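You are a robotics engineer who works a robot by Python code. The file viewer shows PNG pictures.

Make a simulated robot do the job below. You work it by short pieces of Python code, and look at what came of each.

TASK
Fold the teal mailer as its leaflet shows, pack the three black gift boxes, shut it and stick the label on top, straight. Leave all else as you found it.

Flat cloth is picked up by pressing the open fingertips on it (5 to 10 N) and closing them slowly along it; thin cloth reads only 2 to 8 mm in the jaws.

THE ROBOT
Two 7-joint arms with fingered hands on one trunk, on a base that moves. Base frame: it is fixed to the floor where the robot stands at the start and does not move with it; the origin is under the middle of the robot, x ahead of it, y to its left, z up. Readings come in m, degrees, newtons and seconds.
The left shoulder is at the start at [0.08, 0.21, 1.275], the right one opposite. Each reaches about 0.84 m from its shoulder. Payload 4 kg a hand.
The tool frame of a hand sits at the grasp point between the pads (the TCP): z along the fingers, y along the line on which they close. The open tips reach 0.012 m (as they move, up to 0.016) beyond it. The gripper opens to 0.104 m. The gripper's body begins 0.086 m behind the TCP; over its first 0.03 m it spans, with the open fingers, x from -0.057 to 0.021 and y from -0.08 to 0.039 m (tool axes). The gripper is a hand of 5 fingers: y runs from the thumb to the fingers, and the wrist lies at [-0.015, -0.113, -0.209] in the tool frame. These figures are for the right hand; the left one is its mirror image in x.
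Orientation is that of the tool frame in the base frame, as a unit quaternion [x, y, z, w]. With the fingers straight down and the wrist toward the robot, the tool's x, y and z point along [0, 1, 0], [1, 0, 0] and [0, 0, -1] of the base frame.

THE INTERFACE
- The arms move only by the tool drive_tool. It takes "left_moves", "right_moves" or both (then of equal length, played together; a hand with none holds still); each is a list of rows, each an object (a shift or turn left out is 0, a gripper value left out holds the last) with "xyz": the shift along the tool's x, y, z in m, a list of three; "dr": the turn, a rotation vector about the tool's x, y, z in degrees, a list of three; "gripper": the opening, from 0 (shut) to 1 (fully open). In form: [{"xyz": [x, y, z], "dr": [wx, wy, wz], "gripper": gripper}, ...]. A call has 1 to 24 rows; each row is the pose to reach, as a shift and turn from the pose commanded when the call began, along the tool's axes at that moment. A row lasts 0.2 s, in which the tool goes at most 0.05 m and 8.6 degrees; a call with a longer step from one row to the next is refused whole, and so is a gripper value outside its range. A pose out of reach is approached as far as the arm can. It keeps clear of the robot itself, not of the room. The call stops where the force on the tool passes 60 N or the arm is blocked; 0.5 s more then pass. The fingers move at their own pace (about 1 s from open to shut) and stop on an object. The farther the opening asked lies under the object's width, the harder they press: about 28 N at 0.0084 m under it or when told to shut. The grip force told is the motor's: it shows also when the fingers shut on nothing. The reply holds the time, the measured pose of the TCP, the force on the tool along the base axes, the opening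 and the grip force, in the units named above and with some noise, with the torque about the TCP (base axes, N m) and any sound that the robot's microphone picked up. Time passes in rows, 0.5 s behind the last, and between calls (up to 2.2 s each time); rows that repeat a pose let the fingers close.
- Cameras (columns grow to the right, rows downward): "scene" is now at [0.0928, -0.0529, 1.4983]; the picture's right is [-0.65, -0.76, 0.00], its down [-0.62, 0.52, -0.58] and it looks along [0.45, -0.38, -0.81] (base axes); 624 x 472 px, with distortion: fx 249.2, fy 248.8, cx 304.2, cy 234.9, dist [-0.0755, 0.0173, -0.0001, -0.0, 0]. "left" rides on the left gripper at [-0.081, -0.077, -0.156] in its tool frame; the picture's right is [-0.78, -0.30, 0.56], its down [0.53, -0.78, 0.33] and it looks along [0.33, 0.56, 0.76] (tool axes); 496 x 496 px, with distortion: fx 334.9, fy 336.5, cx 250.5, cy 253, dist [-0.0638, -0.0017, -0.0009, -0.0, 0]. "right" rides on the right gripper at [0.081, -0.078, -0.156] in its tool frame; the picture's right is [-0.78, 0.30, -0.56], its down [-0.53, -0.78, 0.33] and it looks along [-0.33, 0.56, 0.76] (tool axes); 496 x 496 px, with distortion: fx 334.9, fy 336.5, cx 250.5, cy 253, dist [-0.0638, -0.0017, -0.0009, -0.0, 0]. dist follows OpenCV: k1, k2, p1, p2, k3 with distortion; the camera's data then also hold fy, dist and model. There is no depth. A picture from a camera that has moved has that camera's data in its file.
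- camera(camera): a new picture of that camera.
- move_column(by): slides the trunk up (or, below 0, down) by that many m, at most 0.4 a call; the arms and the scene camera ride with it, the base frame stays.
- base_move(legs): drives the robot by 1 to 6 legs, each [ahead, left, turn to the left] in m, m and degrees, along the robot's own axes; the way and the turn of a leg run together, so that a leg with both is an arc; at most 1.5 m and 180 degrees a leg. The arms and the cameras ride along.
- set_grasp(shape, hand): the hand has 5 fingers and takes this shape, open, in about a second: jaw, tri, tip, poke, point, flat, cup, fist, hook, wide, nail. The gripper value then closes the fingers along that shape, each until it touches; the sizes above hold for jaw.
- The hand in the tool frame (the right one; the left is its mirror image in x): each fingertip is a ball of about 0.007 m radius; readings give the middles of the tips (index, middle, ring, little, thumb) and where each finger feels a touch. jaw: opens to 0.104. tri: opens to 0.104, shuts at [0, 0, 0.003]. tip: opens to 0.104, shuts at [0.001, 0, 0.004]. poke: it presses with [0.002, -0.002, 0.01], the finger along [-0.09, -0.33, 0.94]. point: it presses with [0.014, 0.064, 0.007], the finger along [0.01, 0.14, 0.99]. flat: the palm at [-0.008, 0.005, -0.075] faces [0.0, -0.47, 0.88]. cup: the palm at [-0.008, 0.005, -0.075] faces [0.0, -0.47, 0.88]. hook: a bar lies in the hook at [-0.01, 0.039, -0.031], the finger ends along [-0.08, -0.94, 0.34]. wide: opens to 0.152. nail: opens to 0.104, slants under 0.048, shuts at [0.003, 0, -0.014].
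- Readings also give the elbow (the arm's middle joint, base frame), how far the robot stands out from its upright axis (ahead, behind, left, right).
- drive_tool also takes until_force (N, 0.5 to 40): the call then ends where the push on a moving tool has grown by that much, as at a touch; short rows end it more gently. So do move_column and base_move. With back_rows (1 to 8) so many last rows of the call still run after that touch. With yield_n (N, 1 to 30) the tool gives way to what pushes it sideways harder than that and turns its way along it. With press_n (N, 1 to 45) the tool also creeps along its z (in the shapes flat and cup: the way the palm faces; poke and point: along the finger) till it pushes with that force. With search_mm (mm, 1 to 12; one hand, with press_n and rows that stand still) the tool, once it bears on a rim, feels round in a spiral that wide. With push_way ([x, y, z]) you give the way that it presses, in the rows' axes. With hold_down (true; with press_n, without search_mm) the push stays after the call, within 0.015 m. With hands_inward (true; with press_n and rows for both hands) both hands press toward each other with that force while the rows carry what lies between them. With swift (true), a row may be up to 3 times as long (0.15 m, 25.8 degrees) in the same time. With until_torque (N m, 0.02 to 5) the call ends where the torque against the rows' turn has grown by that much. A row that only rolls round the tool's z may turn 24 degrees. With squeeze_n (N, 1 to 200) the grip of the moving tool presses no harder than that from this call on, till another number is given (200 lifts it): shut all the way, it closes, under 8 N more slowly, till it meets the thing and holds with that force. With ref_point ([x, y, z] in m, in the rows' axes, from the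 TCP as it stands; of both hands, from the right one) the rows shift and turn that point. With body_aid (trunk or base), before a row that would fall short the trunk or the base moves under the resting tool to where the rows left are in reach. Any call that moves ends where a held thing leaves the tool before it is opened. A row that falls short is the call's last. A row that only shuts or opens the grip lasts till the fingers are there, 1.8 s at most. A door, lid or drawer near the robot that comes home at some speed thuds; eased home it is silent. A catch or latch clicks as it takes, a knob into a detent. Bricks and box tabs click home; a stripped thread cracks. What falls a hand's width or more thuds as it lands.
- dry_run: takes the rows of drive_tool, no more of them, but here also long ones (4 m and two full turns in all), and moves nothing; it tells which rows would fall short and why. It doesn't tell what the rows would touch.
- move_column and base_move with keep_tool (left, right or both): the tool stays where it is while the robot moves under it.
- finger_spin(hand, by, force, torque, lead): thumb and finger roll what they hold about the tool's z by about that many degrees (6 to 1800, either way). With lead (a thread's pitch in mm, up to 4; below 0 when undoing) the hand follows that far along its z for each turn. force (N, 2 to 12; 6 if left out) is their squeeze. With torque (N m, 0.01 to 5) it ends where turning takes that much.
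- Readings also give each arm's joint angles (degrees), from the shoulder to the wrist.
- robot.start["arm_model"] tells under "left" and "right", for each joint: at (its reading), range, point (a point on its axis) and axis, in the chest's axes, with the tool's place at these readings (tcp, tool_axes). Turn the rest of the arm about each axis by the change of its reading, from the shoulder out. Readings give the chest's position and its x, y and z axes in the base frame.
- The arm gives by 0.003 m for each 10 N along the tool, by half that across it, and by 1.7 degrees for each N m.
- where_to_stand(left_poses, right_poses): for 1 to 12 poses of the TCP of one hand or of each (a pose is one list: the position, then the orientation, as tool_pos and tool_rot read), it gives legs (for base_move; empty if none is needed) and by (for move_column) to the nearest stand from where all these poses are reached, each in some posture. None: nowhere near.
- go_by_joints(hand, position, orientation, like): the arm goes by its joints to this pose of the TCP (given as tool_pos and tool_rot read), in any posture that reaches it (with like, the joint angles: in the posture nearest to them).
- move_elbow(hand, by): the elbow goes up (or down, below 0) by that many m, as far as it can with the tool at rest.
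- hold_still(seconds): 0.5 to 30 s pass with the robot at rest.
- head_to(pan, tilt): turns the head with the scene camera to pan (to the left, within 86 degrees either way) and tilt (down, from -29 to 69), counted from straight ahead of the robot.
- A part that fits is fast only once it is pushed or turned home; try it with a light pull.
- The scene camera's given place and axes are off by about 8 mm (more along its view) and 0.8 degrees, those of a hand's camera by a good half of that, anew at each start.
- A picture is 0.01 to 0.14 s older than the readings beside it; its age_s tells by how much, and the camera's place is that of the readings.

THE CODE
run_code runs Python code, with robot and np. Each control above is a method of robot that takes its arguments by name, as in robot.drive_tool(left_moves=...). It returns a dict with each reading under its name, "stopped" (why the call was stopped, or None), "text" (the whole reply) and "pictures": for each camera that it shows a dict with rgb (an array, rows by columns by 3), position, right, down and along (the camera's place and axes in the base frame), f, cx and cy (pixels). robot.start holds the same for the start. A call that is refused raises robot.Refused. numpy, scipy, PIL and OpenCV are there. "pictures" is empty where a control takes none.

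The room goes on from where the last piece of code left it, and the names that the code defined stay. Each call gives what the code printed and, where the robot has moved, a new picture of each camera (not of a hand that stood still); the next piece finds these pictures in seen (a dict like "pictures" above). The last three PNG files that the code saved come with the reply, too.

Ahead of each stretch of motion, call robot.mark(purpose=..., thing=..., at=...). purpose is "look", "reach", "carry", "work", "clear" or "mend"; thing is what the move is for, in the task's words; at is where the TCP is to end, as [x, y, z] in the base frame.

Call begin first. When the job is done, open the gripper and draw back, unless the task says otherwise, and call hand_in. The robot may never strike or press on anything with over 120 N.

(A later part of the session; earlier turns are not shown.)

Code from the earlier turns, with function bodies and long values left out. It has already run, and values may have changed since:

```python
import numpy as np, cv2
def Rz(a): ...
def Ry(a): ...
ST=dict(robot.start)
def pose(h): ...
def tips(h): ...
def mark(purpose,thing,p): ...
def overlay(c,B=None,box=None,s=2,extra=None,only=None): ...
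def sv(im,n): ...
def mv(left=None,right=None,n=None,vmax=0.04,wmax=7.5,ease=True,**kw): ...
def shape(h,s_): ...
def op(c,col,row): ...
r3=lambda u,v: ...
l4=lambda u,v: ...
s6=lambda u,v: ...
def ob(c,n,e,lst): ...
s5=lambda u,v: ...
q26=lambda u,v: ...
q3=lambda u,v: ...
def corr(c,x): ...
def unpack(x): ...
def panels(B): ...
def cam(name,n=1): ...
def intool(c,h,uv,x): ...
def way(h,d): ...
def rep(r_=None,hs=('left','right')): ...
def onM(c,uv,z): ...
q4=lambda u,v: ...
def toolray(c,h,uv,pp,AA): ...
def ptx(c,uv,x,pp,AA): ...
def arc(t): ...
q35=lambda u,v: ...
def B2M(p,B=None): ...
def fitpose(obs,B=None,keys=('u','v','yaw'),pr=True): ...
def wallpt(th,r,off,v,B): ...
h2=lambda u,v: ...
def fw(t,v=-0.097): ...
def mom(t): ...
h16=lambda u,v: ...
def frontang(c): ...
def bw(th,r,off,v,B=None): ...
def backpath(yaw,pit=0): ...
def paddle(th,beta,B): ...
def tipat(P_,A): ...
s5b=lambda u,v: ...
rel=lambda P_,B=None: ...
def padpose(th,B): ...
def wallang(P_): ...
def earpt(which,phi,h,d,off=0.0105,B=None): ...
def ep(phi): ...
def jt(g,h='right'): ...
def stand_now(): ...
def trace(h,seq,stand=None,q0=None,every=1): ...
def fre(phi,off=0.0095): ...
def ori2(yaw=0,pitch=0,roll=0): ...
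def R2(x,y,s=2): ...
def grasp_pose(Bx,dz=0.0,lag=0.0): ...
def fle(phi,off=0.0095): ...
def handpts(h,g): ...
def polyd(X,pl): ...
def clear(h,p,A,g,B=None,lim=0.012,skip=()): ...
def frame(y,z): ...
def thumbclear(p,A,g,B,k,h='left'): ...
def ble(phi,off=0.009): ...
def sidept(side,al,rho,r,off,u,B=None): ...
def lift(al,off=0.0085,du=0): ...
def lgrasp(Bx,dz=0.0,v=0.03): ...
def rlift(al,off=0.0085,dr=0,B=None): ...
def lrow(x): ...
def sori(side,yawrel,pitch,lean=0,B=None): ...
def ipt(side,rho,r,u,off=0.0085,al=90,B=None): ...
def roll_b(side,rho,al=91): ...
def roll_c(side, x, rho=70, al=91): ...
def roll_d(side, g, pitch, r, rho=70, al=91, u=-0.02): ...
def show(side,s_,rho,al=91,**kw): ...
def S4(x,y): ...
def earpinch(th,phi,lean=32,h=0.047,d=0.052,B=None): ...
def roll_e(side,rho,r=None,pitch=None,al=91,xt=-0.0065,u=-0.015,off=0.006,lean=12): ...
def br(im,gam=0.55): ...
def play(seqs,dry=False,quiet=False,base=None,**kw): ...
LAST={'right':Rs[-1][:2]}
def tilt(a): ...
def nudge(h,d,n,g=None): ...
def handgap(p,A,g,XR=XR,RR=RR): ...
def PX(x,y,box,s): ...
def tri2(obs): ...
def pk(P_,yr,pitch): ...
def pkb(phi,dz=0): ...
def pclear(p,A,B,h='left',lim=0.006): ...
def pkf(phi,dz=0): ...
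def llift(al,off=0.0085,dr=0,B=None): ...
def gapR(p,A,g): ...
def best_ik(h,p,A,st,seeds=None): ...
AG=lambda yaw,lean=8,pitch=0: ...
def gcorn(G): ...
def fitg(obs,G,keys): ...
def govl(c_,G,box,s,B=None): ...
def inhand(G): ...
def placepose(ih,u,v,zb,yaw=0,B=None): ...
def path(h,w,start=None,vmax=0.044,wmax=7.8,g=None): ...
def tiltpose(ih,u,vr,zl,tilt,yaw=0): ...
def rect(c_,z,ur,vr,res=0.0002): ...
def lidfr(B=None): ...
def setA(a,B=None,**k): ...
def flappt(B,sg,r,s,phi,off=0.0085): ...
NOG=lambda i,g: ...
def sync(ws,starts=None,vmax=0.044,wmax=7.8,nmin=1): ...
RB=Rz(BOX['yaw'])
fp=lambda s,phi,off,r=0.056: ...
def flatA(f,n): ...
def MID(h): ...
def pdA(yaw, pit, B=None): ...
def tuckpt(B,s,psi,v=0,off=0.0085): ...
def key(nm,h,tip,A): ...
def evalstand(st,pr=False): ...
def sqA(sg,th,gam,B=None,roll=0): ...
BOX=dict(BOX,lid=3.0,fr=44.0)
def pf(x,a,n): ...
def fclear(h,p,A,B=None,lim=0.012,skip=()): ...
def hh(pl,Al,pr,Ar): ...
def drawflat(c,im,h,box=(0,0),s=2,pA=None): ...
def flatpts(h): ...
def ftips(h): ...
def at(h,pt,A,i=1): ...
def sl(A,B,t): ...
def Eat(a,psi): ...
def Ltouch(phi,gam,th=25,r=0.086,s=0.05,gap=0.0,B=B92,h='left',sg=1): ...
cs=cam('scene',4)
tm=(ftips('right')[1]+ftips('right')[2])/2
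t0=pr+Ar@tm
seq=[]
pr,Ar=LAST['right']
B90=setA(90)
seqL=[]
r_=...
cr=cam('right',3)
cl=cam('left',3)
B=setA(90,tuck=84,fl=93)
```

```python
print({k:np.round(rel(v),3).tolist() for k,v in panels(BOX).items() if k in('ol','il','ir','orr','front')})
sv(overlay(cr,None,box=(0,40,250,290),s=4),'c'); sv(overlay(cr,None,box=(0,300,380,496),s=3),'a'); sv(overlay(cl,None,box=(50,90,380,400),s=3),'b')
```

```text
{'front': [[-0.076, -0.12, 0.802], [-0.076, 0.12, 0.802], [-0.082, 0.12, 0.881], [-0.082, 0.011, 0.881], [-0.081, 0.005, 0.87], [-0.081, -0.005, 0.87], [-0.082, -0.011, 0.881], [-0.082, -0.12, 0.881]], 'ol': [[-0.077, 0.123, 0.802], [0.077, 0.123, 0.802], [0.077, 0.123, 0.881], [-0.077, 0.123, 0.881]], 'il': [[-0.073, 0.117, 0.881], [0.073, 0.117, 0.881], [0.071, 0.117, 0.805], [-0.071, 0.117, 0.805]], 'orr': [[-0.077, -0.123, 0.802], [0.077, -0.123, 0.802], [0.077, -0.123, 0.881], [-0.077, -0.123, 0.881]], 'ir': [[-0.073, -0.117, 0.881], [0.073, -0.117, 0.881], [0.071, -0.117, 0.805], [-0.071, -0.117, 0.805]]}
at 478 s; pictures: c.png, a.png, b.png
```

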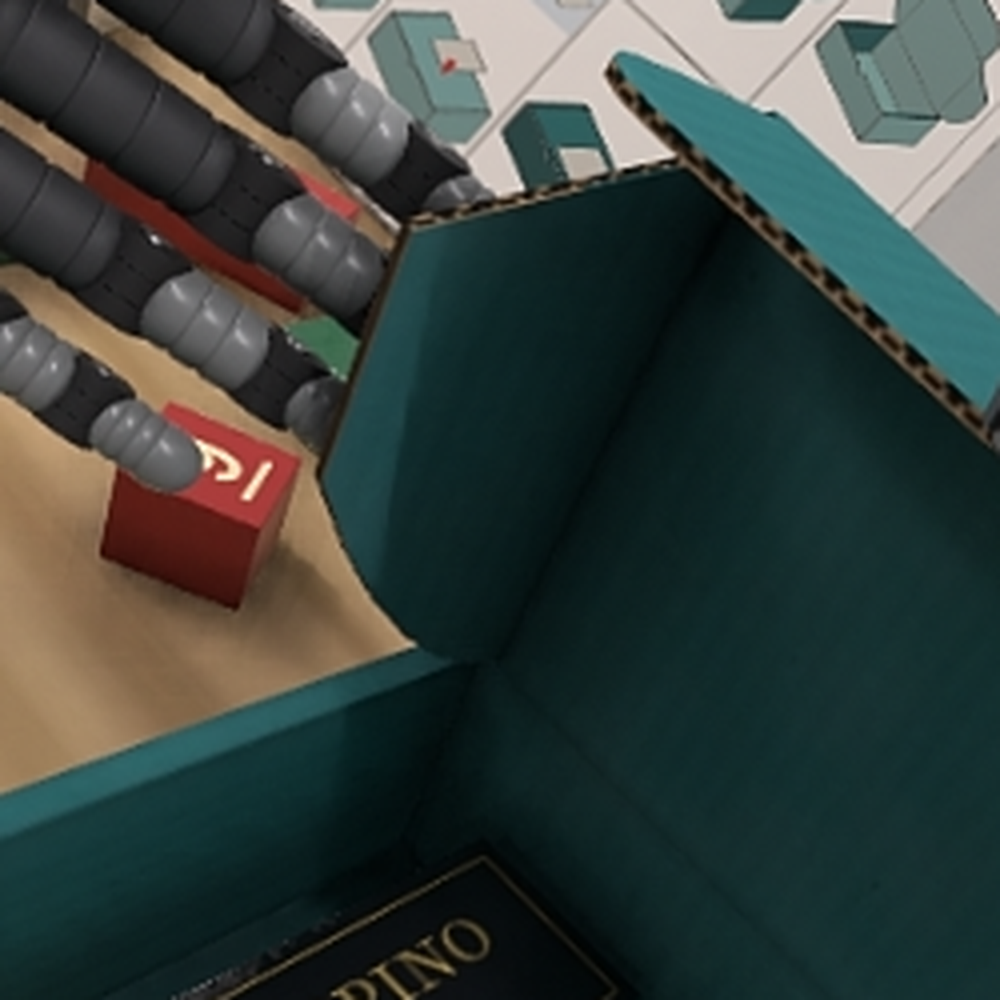

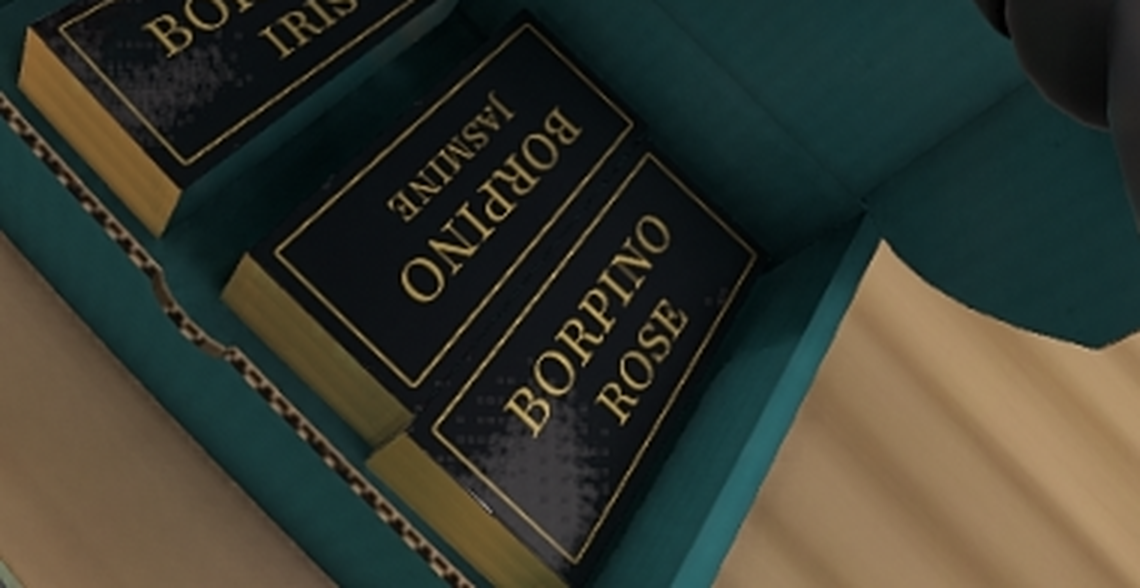

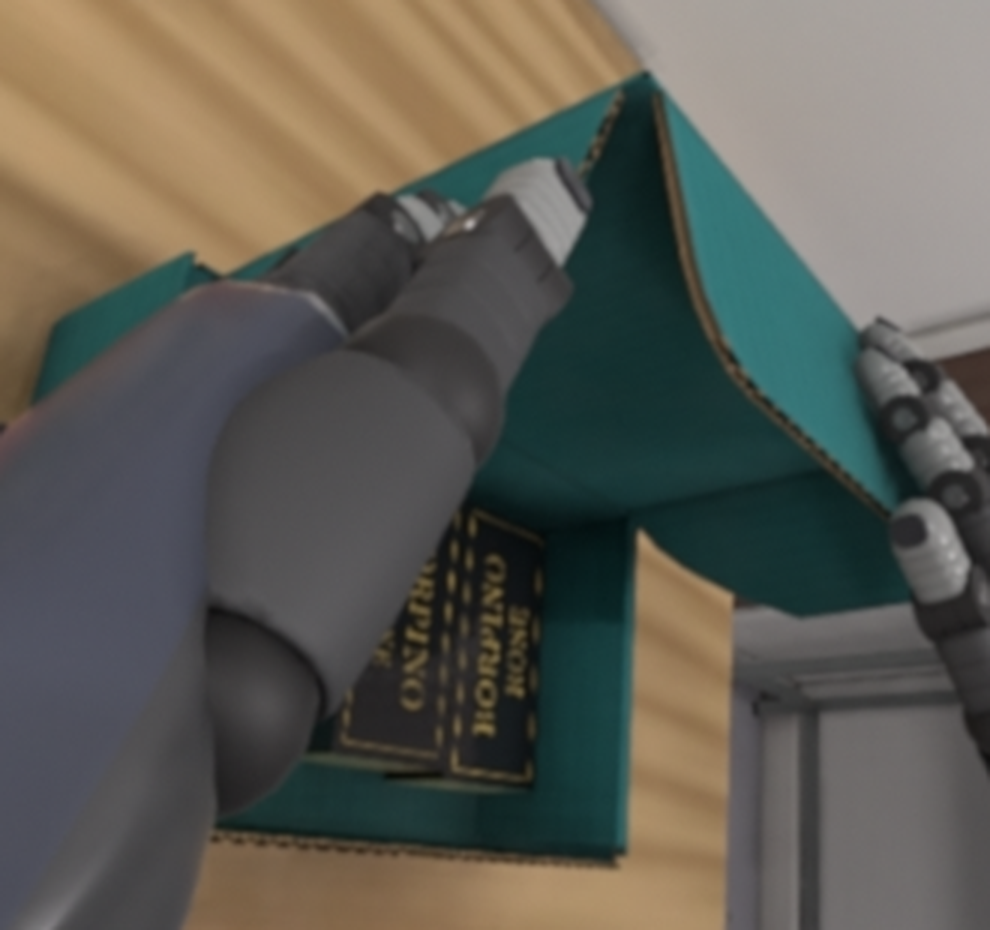

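```python
c1=(0,40); c2=(0,300); c3=(50,90)
obs=[(cr,PX(770,118,c1,4),'lid',2),(cr,PX(408,225,c1,4),'fl',5),(cr,PX(490,660,c1,4),'lid',1),(cr,PX(866,203,c2,3),'lid',0),(cr,PX(160,275,c2,3),'front',3),(cr,PX(232,352,c2,3),'front',6),
(cl,PX(643,78,c3,3),'lid',2),(cl,PX(192,257,c3,3),'ol',2),(cl,PX(58,328,c3,3),'ol',1),(cl,PX(620,864,c3,3),'front',7),(cl,PX(634,514,c3,3),'lid',0)]
B=fitpose(obs,setA(89,tuck=82,fl=83),('u','v','yaw','lid','fl','front'))
sv(overlay(cl,B,s=2,only=('fl','fr','lid','tuck','il','front','ir','ol')),'b'); sv(overlay(cr,B,s=2,only=('fl','fr','lid','tuck','il','front','ir')),'c')
print(np.round(rel(tips('left'),B),4), ST['left_fingertips'], np.round(LAST['left'][0]-pose('left')[0],4))
```

```text
{'u': np.float64(-0.1008), 'v': np.float64(0.0965), 'yaw': np.float64(2.191), 'lid': np.float64(2.9037), 'fl': np.float64(79.8242), 'front': np.float64(89.2796)} res [ 3.7 -2.7 -1.1  0.7  4.9  0.2  0.2 -1.4 -0.6 -1.3  0.5 -0.   4.7 -0.5
  0.6  5.7 -1.3  4.5  0.5  3.5 -2.4 -0.5]
[[ 0.0454  0.1297  0.9905]
 [ 0.0452  0.1251  0.965 ]
 [ 0.0281  0.1286  0.9495]
 [-0.0012  0.1418  0.9377]
 [ 0.0222  0.1516  1.0323]] [[-0.0121, 0.096, -0.0246], [0.0111, 0.1065, -0.02], [0.0323, 0.0975, -0.0234], [0.0554, 0.0758, -0.0365], [-0.0403, 0.0574, -0.0466]] [ 0.0005 -0.0024  0.0003]
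at 478 s; pictures: b.png, c.png
```

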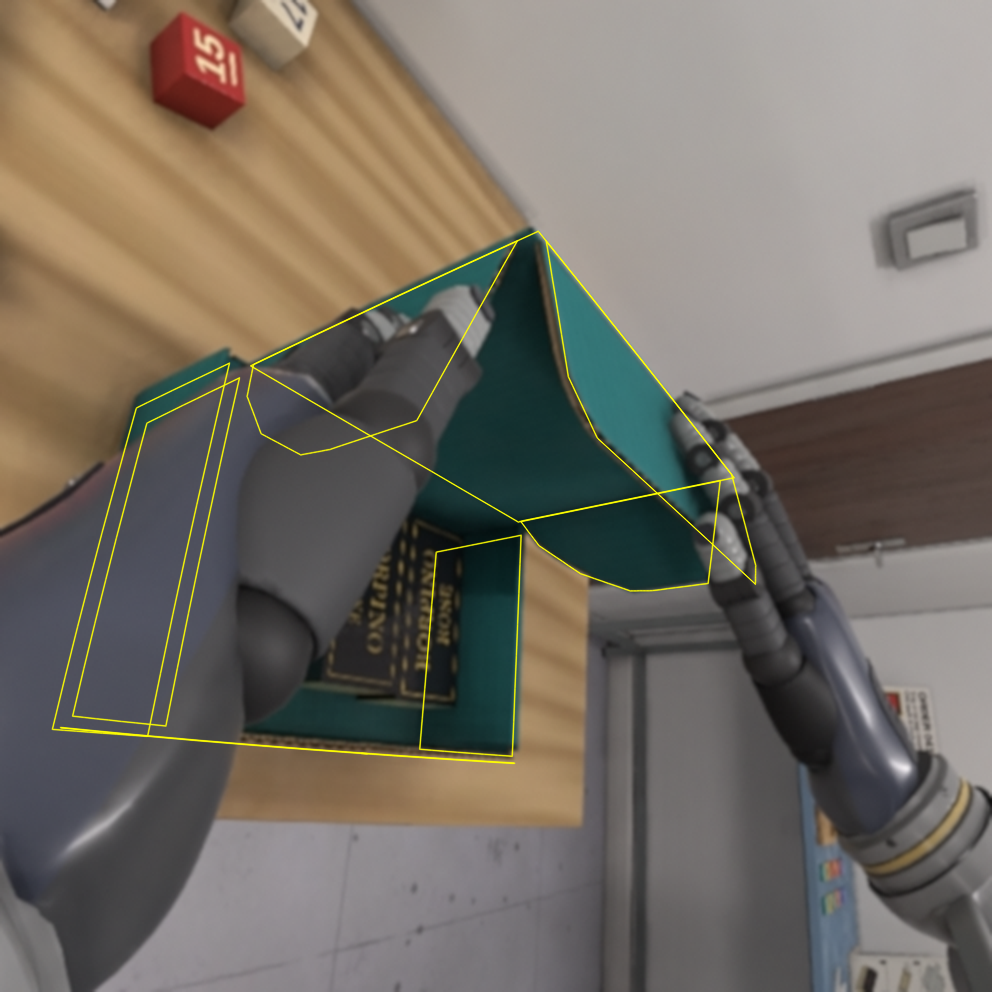

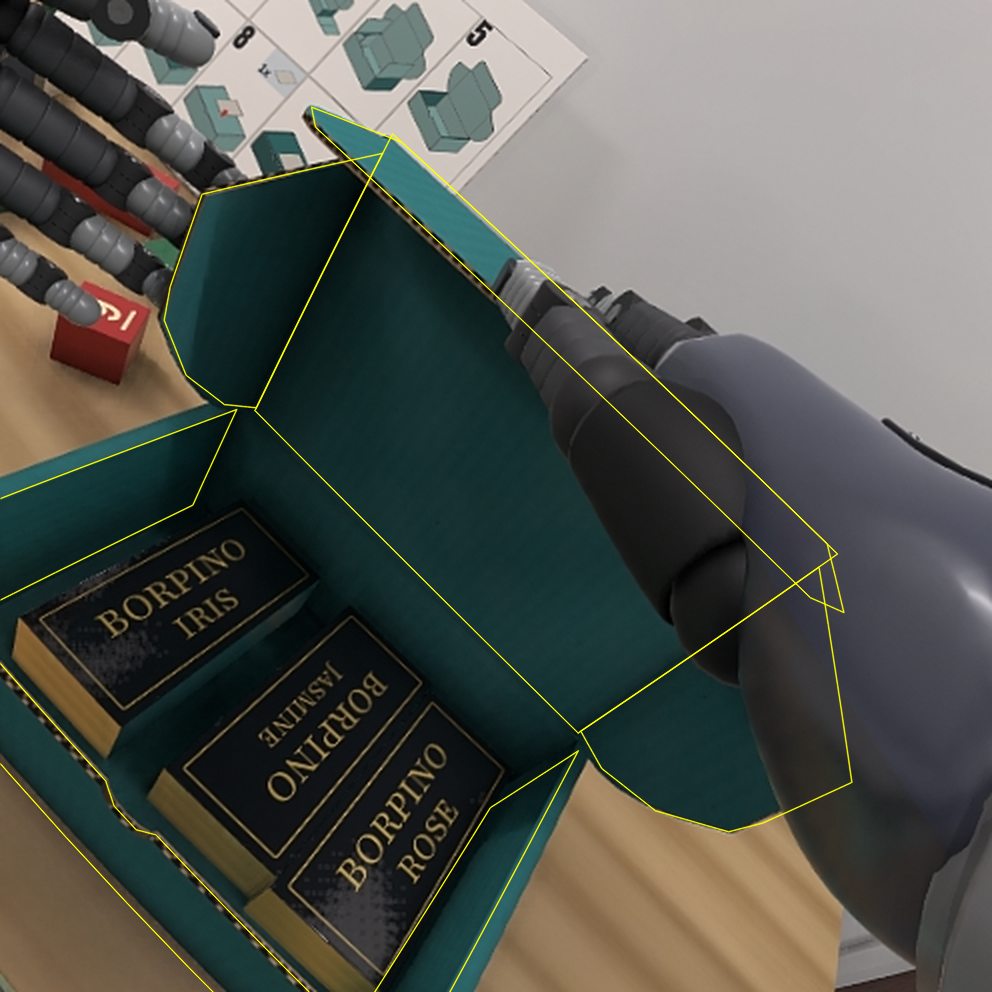

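```python
B=fitpose(obs,setA(89,tuck=82,fl=83),('u','v','yaw','lid','fl','front','back'))
BOX=dict(B,fr=44.0); RB=Rz(BOX['yaw']); print(BOX, 180-BOX['back']-BOX['lid']); print(np.round(rel(lidfr()[0]),4), np.round(lidfr()[0],4))
print(ST['right_fingertips'])
TLD={'right':np.array([[0.0121,0.096,-0.0246],[-0.0111,0.1065,-0.020],[-0.0323,0.0975,-0.0234],[-0.0554,0.0758,-0.0365],[0.0403,0.0574,-0.0466]])}
TLD['left']=TLD['right']*[-1,1,1]
Bq=setA(91,tuck=38,fl=45,fr=44)
for h,sg in (('left',1),('right',-1)):
    for phi,th,gam in ((45,40,25),(60,40,22),(80,40,20),(96,40,18)):
        p,A,off=Ltouch(phi,gam,th=th,r=0.10,s=0.043,B=Bq,h=h,sg=sg)
        print(h,phi,round(off,4),fclear(h,p,A,dict(Bq,**{'fl' if sg>0 else 'fr':phi}),0.02),best_ik(h,p,A,stand_now(),[ST[h+'_joint angles']]))
```

```text
{'u': np.float64(-0.0944), 'v': np.float64(0.0971), 'yaw': np.float64(2.9004), 'lid': np.float64(-6.3106), 'fl': np.float64(82.3503), 'front': np.float64(84.5863), 'back': np.float64(93.585)} res [ 1.6 -3.8 -0.9  0.7  0.1  0.8 -1.7 -0.6 -0.1 -0.4  1.4  0.6  3.4 -0.7
  0.4  0.1 -1.4 -0.4  0.6  2.2 -2.9  0.8]
{'u': np.float64(-0.09437865167317475), 'v': np.float64(0.0971490055025173), 'yaw': np.float64(2.9003637125754884), 'z': 0.8025, 'front': np.float64(84.58630270256045), 'back': np.float64(93.58500348545184), 'lid': np.float64(-6.310567810087758), 'tuck': 82, 'efl': 90, 'efr': 90, 'ebl': 90, 'ebr': 90, 'ol': 90, 'orr': 90, 'il': 180, 'ir': 180, 'fl': np.float64(82.35030769730042), 'fr': 44.0} 92.72556432463593
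[ 0.0714 -0.      0.8807] [-0.0231  0.1008  0.8807]
[[0.011, 0.0967, -0.025], [-0.0115, 0.1059, -0.0202], [-0.0328, 0.0979, -0.0244], [-0.055, 0.0759, -0.0366], [0.0401, 0.057, -0.0466]]
left 45 0.0195 {'fl': ('ring_t', 0)} (48, [0, -17, -10, 99, 59, -45, 48])
left 60 0.015 {'fl': ('ring_t', 0)} (45, [5, -20, -19, 102, 51, -41, 53])
left 80 0.0085 {'fl': ('ring_t', 0)} (43, [15, -23, -31, 103, 43, -38, 56])
left 96 0.0085 {'fl': ('mid_t', 0)} (38, [28, -28, -42, 102, 36, -38, 54])
right 45 0.0195 {'fr': ('ring_t', 0)} (16, [-84, -50, 80, 65, 125, -72, 15])
right 60 0.015 {'fr': ('ring_t', 0)} (17, [-77, -49, 75, 73, 122, -67, 18])
right 80 0.0085 {'fr': ('ring_t', 0)} (18, [-70, -48, 70, 81, 118, -62, 20])
right 96 0.0085 {'fr': ('mid_t', 0)} (18, [-67, -48, 67, 85, 115, -58, 23])
at 478 s; pictures: none, as the robot has not moved
```

```python
pl,Al=LAST['left']; vL=RB@[0,1,0]
Bq=setA(91,tuck=38,fl=42,fr=44)
pLq,ALq,_=Ltouch(44,25,th=40,r=0.10,s=0.046,B=Bq,gap=0.002)
pLm,ALm,_=Ltouch(72,26,th=31,r=0.093,s=0.045,B=Bq)
seq=[(pl-vL*0.005,Al,None),(pl-vL*0.0095,Al,None)]
seq+=path('left',[(pl+vL*0.004,Al),(pLm,ALm),(pLq,ALq)],start=seq[-1][:2],vmax=0.016,g=NOG)
print(len(seq),[np.round(rel(p+A@MID('left')),3).tolist() for p,A,_ in seq])
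pRq,ARq,_=Ltouch(44,25,th=40,r=0.10,s=0.046,B=Bq,gap=0.006,h='right',sg=-1)
pr,Ar=LAST['right']; t0=pr+Ar@MID('right'); tq=pRq+ARq@MID('right'); print(np.round(rel(t0),3),np.round(rel(tq),3))
def tw(h,pt,A): return (at(h,B2M(pt),A),A)
wR=[tw('right',[0.072,-0.014,1.055],Ar),tw('right',[0.080,-0.05,1.088],sl(Ar,ARq,0.12)),tw('right',[0.075,-0.14,1.07],sl(Ar,ARq,0.5)),tw('right',[0.062,-0.18,1.01],sl(Ar,ARq,0.88)),(pRq,ARq)]
sR=path('right',wR,start=LAST['right'],g=NOG)
for p,A,_ in sR: print(np.round(rel(p+A@MID('right')),3),fclear('right',p,A,Bq,0.015))
trace('right',sR,every=4); play({'right':sR},dry=True,base={'right':LAST['right']})
```

```text
9 [[0.037, 0.112, 0.967], [0.037, 0.107, 0.967], [0.036, 0.115, 0.967], [0.035, 0.126, 0.967], [0.033, 0.136, 0.975], [0.036, 0.143, 0.978], [0.043, 0.15, 0.981], [0.052, 0.158, 0.981], [0.057, 0.161, 0.981]]
[ 0.071 -0.015  1.025] [ 0.06  -0.164  0.981]
[ 0.072 -0.014  1.047] {'lid': ('ring_t', 7), 'tuck': ('mid_t', -9)}
[ 0.076 -0.026  1.074] {'tuck': ('lit_t', -4)}
[ 0.08  -0.049  1.088] {'tuck': ('lit_t', 10)}
[ 0.081 -0.067  1.09 ] {'tuck': ('lit_t', 15)}
[ 0.081 -0.085  1.089] {}
[ 0.08  -0.101  1.087] {}
[ 0.079 -0.116  1.083] {}
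[ 0.077 -0.13   1.077] {}
[ 0.075 -0.142  1.069] {}
[ 0.073 -0.153  1.059] {}
[ 0.071 -0.163  1.049] {}
[ 0.068 -0.171  1.039] {}
[ 0.066 -0.177  1.028] {}
[ 0.064 -0.18   1.017] {}
[ 0.061 -0.179  1.005] {}
[ 0.06  -0.169  0.989] {'fr': ('ring_t', 11)}
[ 0.06  -0.164  0.981] {'fr': ('ring_t', 6)}
0 [-61 -43  50 108  61 -30 -28] 0.0 0.0 elb [-0.54 -0.12  1.21] wr [-0.25 -0.04  1.17]
4 [-69 -49  73 106  83 -50 -15] 0.0 0.0 elb [-0.52 -0.15  1.23] wr [-0.22 -0.12  1.23]
8 [-74 -51  82  92 101 -63  -5] 0.0 0.0 elb [-0.5  -0.16  1.24] wr [-0.21 -0.19  1.22]
12 [-80 -51  86  75 114 -72   5] 0.0 0.0 elb [-0.48 -0.17  1.23] wr [-0.2  -0.25  1.18]
16 [-85 -47  85  63 120 -75  16] 0.0 0.0 elb [-0.46 -0.16  1.22] wr [-0.19 -0.25  1.12]
DRY 17 every row is in reach
at 478 s; pictures: scene
```

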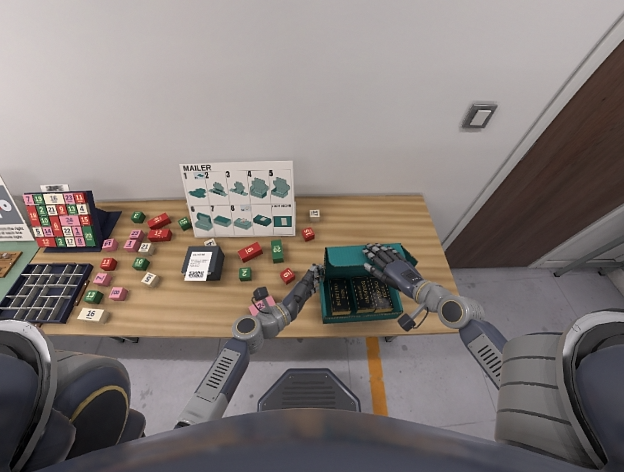

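```python
mark('work','fold the left side flap of the lid',pLq)
r_=play({'left':seq},base={'left':LAST['left']})
wR=[tw('right',[0.072,-0.014,1.05],Ar),tw('right',[0.079,-0.016,1.078],Ar),tw('right',[0.082,-0.05,1.094],sl(Ar,ARq,0.12)),tw('right',[0.075,-0.14,1.07],sl(Ar,ARq,0.5)),tw('right',[0.062,-0.18,1.01],sl(Ar,ARq,0.88)),(pRq,ARq)]
sR=path('right',wR,start=LAST['right'],vmax=0.035,g=NOG)
mark('reach','right side flap, to shut the lid',pRq)
r_=play({'right':sR},base={'right':LAST['right']}); rep(None,('left',))
cr=cam('right',3); cl=cam('left',3); cs=cam('scene',3)
B=setA(91,tuck=38,fl=45,fr=44); ON=('fl','fr','lid','tuck','il','front','ir','ol','orr')
sv(overlay(cl,B,s=2,only=ON),'b'); sv(overlay(cr,B,s=2,only=ON),'c'); sv(overlay(cs,B,box=(280,220,440,340),s=6,only=ON),'a')
```

```text
t 480.6 stopped: None
  left p [-0.115   0.2359  1.0539] z [ 0.09 -0.99 -0.04] y [ 0.76  0.09 -0.64] F [-0.9  0.2 -0.1] op 0.0958 gf 0.1 q [ -6 -17  -6 100  60 -45  49]
t 484.6 stopped: None
  right p [-0.0985 -0.0462  1.0528] z [-0.01  1.   -0.04] y [ 0.76 -0.02 -0.65] F [ 0.9 -0.5  0.7] op 0.0 gf 0.1 q [-83 -45  87  65 117 -76  18]
  left p [-0.1148  0.2347  1.0554] z [ 0.09 -1.   -0.04] y [ 0.76  0.09 -0.64] F [0.2 0.1 0.6] op 0.0958 gf 0.1 q [ -6 -17  -6 100  60 -45  49]
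at 485 s; pictures: scene, right, left, b.png, c.png, a.png
```

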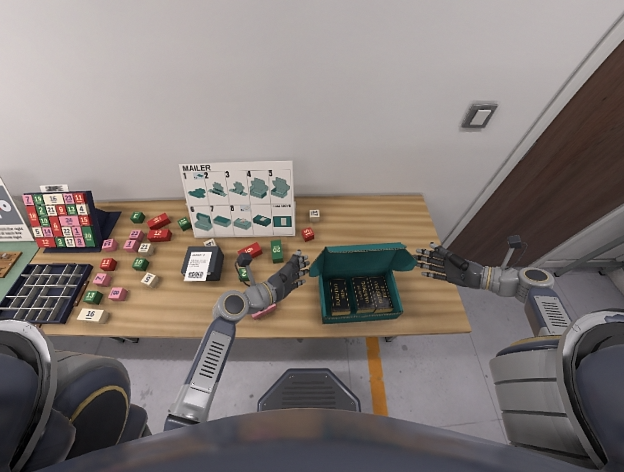

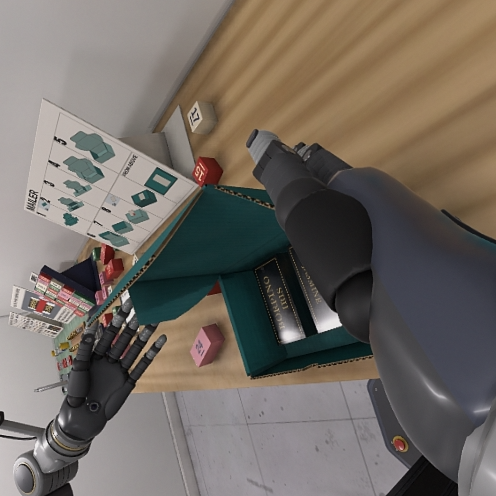

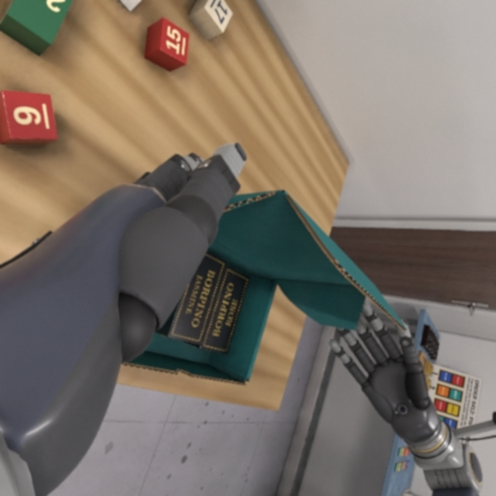

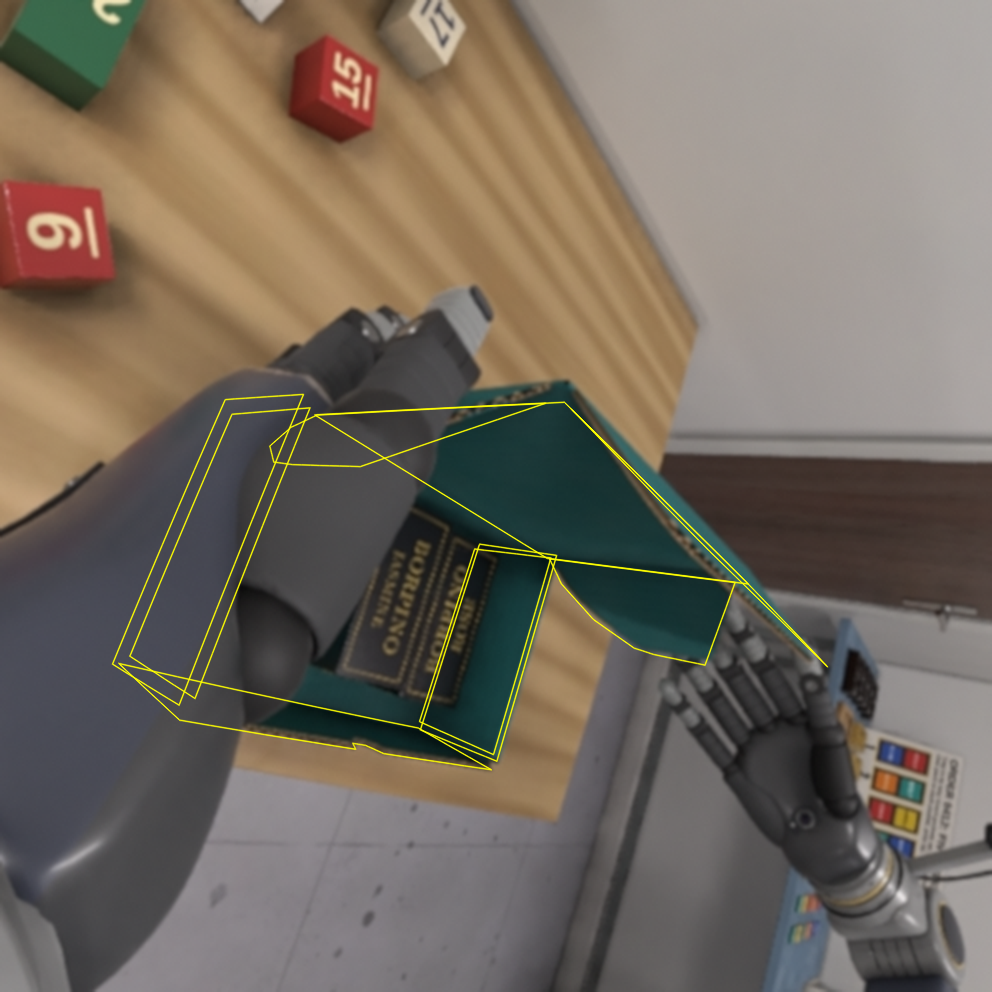

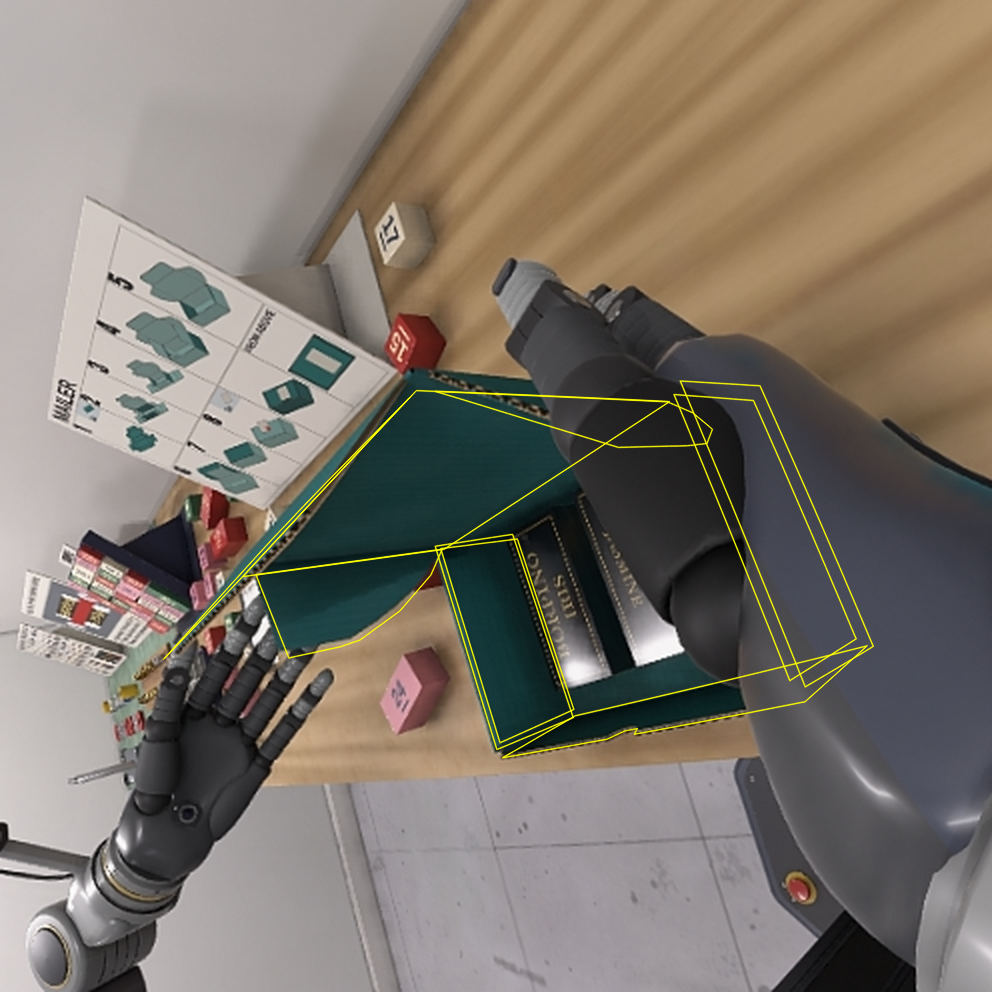

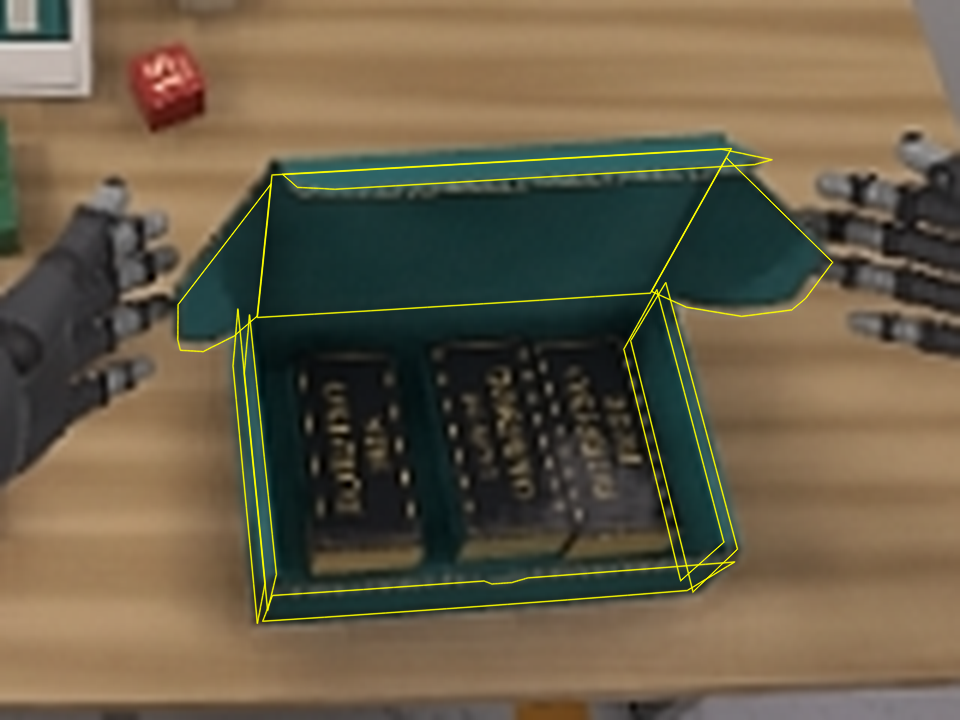

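```python
sv(overlay(cl,None,box=(200,170,420,400),s=4.3),'b'); sv(overlay(cr,None,box=(90,170,320,400),s=4.3),'c')
```

```text
at 485 s; pictures: b.png, c.png
```

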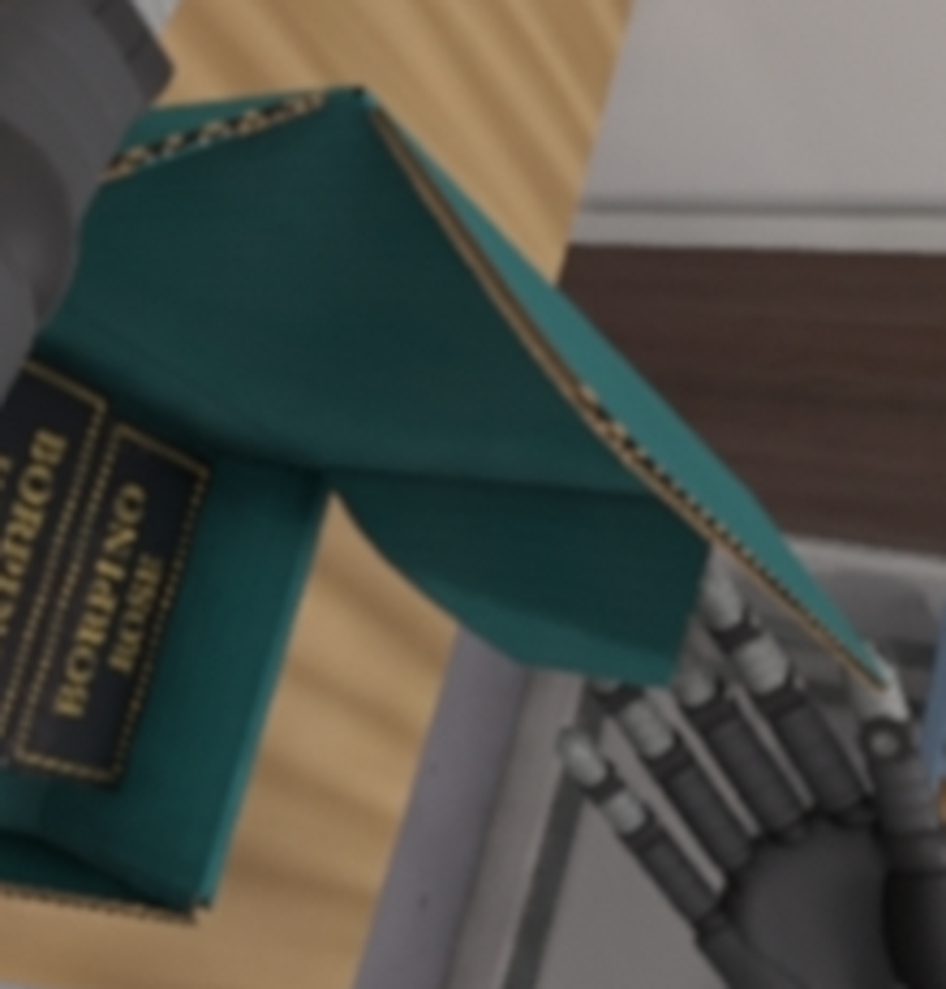

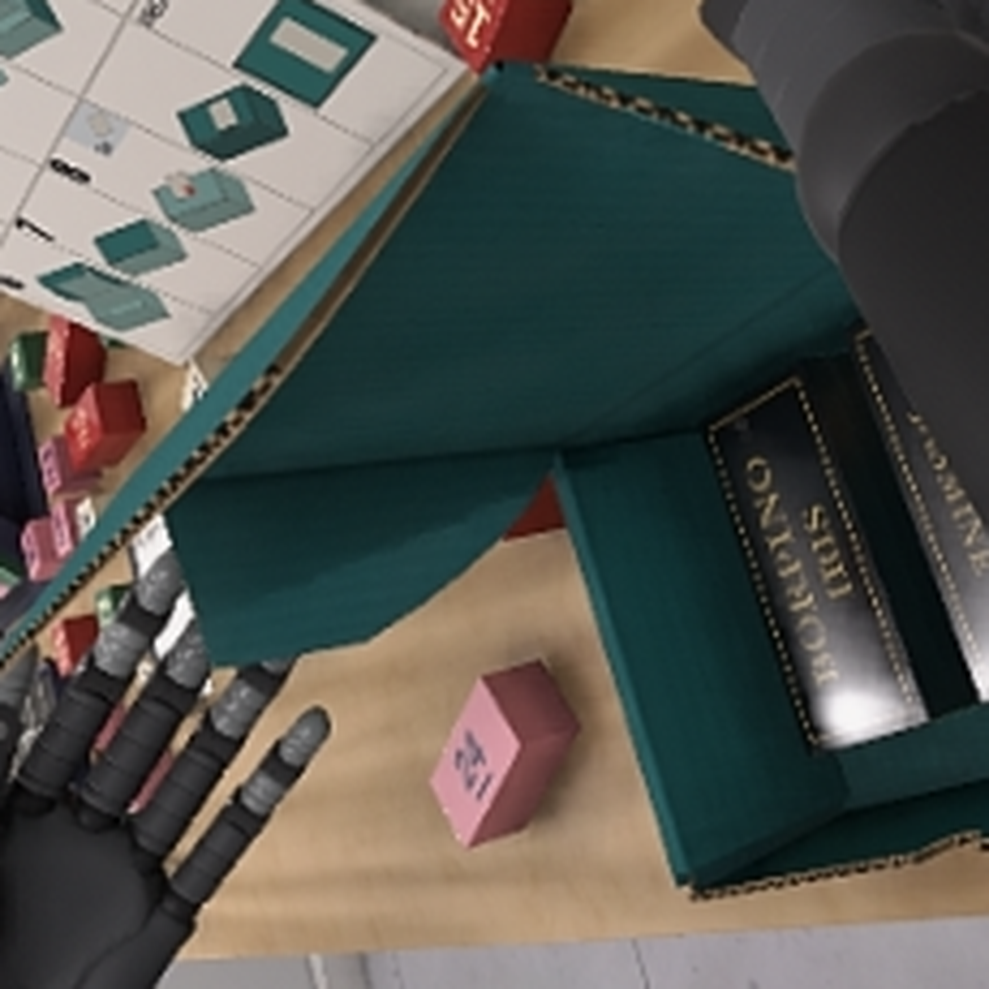

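```python
c1=(200,170); c2=(90,170); s_=4.3
obs=[(cl,PX(362,93,c1,s_),'lid',2),(cl,PX(328,472,c1,s_),'lid',0),(cl,PX(670,684,c1,s_),'fr',5),(cl,PX(195,917,c1,s_),'front',7),(cl,PX(208,908,c1,s_),'orr',3),(cl,PX(752,492,c1,s_),'lid',3),
(cr,PX(495,68,c2,s_),'lid',3),(cr,PX(560,449,c2,s_),'lid',1),(cr,PX(214,666,c2,s_),'fl',5),(cr,PX(693,893,c2,s_),'front',2),(cr,PX(679,884,c2,s_),'ol',3),(cr,PX(552,456,c2,s_),'ol',2)]
B=fitpose(obs,setA(93,tuck=42,fl=45,fr=44),('u','v','yaw','lid','fl','fr','front','back'))
print(180-B['back']-B['lid'], np.round(lidfr(B)[0],4))
sv(overlay(cl,B,box=(200,170,420,400),s=4.3,only=ON),'b'); sv(overlay(cr,B,box=(90,170,320,400),s=4.3,only=ON),'c')
print(np.round(rel(tips('left'),B),3),np.round(rel(tips('right'),B),3))
```

```text
{'u': np.float64(-0.0961), 'v': np.float64(0.0973), 'yaw': np.float64(3.0634), 'lid': np.float64(-6.9148), 'fl': np.float64(43.0876), 'fr': np.float64(45.0557), 'front': np.float64(87.0323), 'back': np.float64(92.7185)} res [-0.  -0.2 -2.9 -0.7 -1.1 -0.5  0.7  0.1 -0.3  0.3  0.1  0.9 -0.1 -0.2
  1.8  0.6  1.2 -0.5 -0.5  0.2  0.8  0.5 -0.7 -1.7]
94.19635570421707 [-0.0236  0.1012  0.8808]
[[0.069 0.168 1.004]
 [0.062 0.164 0.98 ]
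 [0.041 0.167 0.968]
 [0.01  0.179 0.966]
 [0.057 0.188 1.051]] [[ 0.069 -0.174  1.   ]
 [ 0.063 -0.169  0.977]
 [ 0.041 -0.173  0.965]
 [ 0.01  -0.184  0.963]
 [ 0.057 -0.193  1.048]]
at 485 s; pictures: b.png, c.png
```

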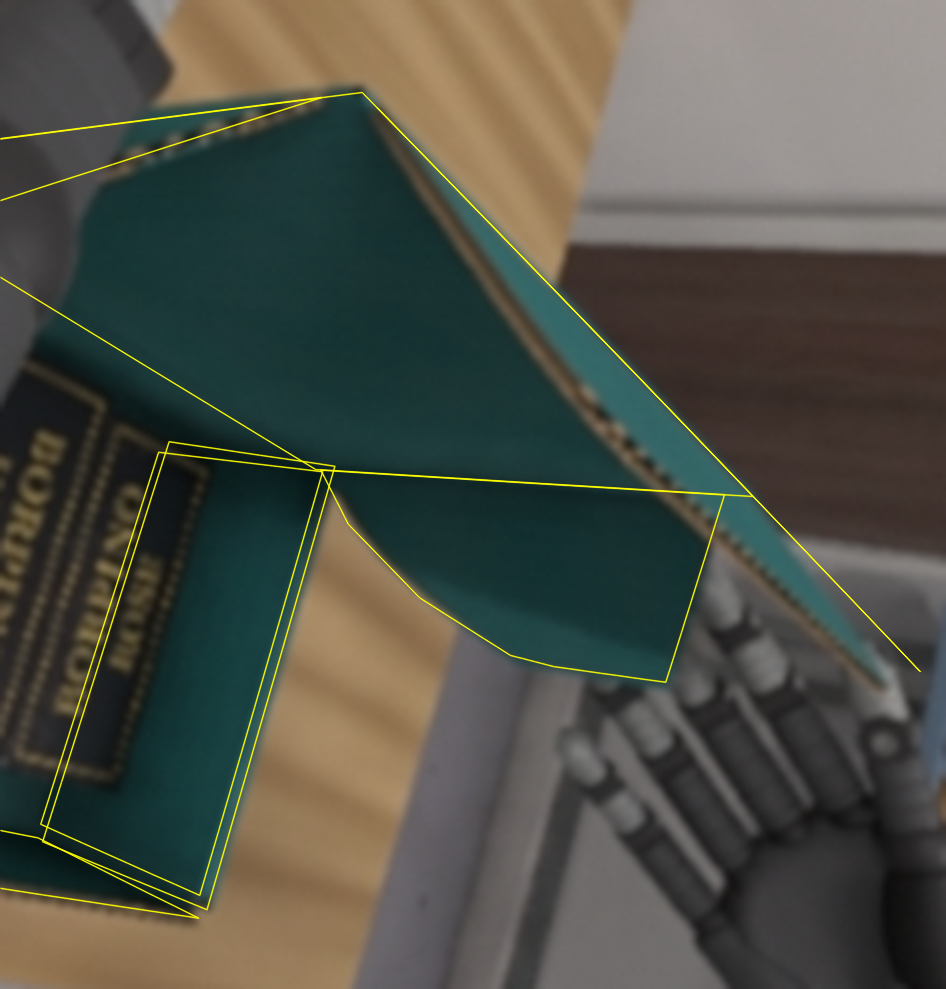

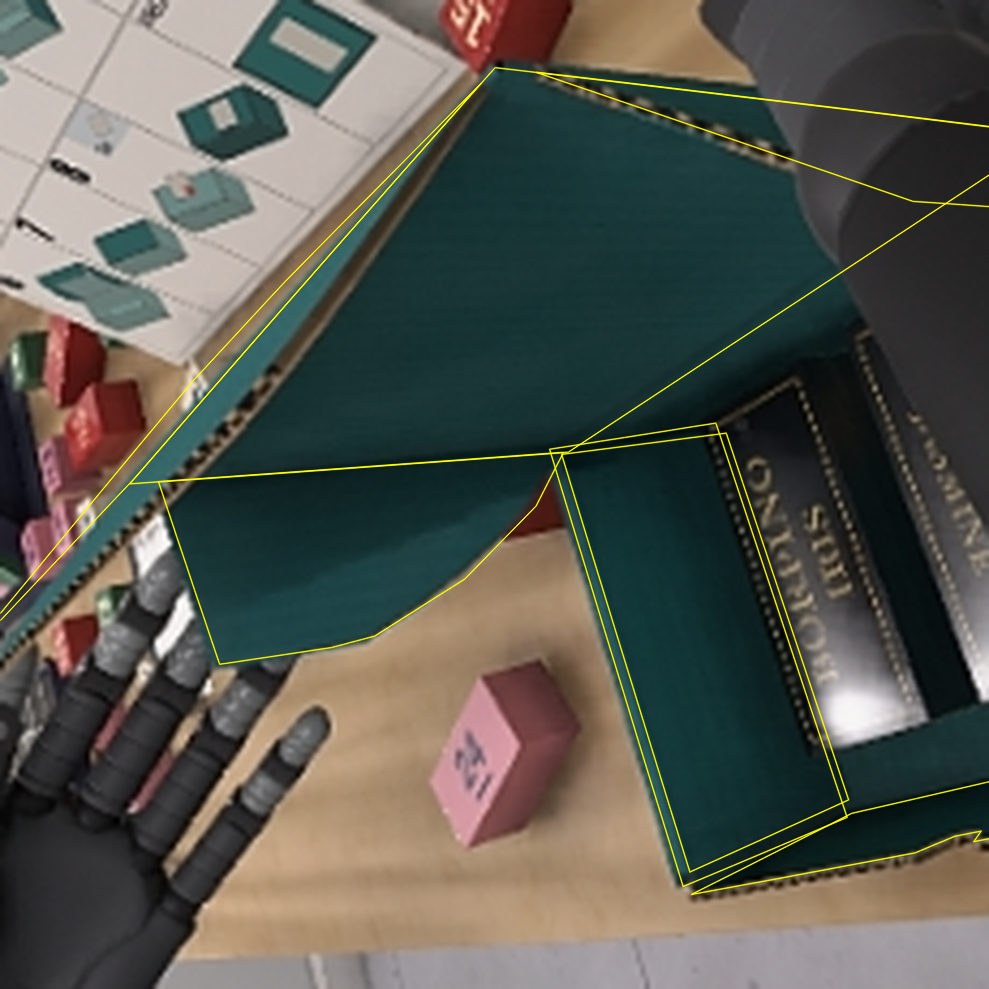

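```python
BOX=dict(B,tuck=50.0); RB=Rz(BOX['yaw']); vL=RB@[0,1,0]; a0=180-BOX['back']-BOX['lid']
S={}
for h,sg in (('left',1),('right',-1)):
    s_=[]
    for phi,gam,cmp,a in ((47,25,0.0,94),(55,24,0.002,93.5),(64,22,0.004,93),(73,21,0.006,92),(82,20,0.007,91),(90,19,0.0078,90),(96,18,0.008,89)):
        p,A,off=Ltouch(phi,gam,th=40,r=0.102,s=0.043,B=setA(a),h=h,sg=sg)
        s_.append((p-sg*vL*cmp,A,None))
    S[h]=s_; print(h,[np.round(np.linalg.norm(a[0]-b[0]),3) for a,b in zip([pose(h)]+s_,s_)])
mark('work','press both side flaps in',S['right'][-1][0])
r_=play(S)
print(np.round(rel(tips('left')),4),np.round(rel(tips('right')),4))
cr=cam('right',3); cl=cam('left',3); cs=cam('scene',3)
B=setA(89,fl=96,fr=96)
sv(overlay(cl,B,s=2,only=ON),'b'); sv(overlay(cr,B,s=2,only=ON),'c'); sv(overlay(cs,B,box=(280,220,440,340),s=6,only=ON),'a')
```

```text
left [np.float64(0.005), np.float64(0.011), np.float64(0.015), np.float64(0.013), np.float64(0.012), np.float64(0.009), np.float64(0.007)]
right [np.float64(0.01), np.float64(0.011), np.float64(0.015), np.float64(0.013), np.float64(0.012), np.float64(0.009), np.float64(0.007)]
t 486.5 stopped: None
  > left_touch: [-, [0.0097, 0.1056, -0.0154], -, -, -]
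  > right_touch: [[0.0114, 0.0951, -0.0193], [-0.0101, 0.1065, -0.0168], -, -, -]
  left p [-0.1399  0.1721  1.0529] z [ 0.19 -0.97 -0.12] y [ 0.75  0.22 -0.63] F [-0.6  2.2  0.1] op 0.0958 gf 0.0 q [ -3 -20 -27 103  26 -28  79]
  right p [-0.1342  0.0192  1.0542] z [ 0.09  0.99 -0.12] y [ 0.76 -0.14 -0.63] F [ 0.2 -2.6 -0.4] op 0.0 gf 0.1 q [-60 -42  69  88 105 -64  26]
[[ 0.0372  0.1188  1.0049]
 [ 0.032   0.1178  0.9809]
 [ 0.0095  0.1175  0.9698]
 [-0.0229  0.1268  0.967 ]
 [ 0.0228  0.1333  1.0534]] [[ 0.035  -0.1178  1.005 ]
 [ 0.0297 -0.1174  0.982 ]
 [ 0.0069 -0.1176  0.9697]
 [-0.0257 -0.1254  0.9679]
 [ 0.0199 -0.1323  1.0546]]
at 486 s; pictures: scene, right, left, b.png, c.png, a.png
```

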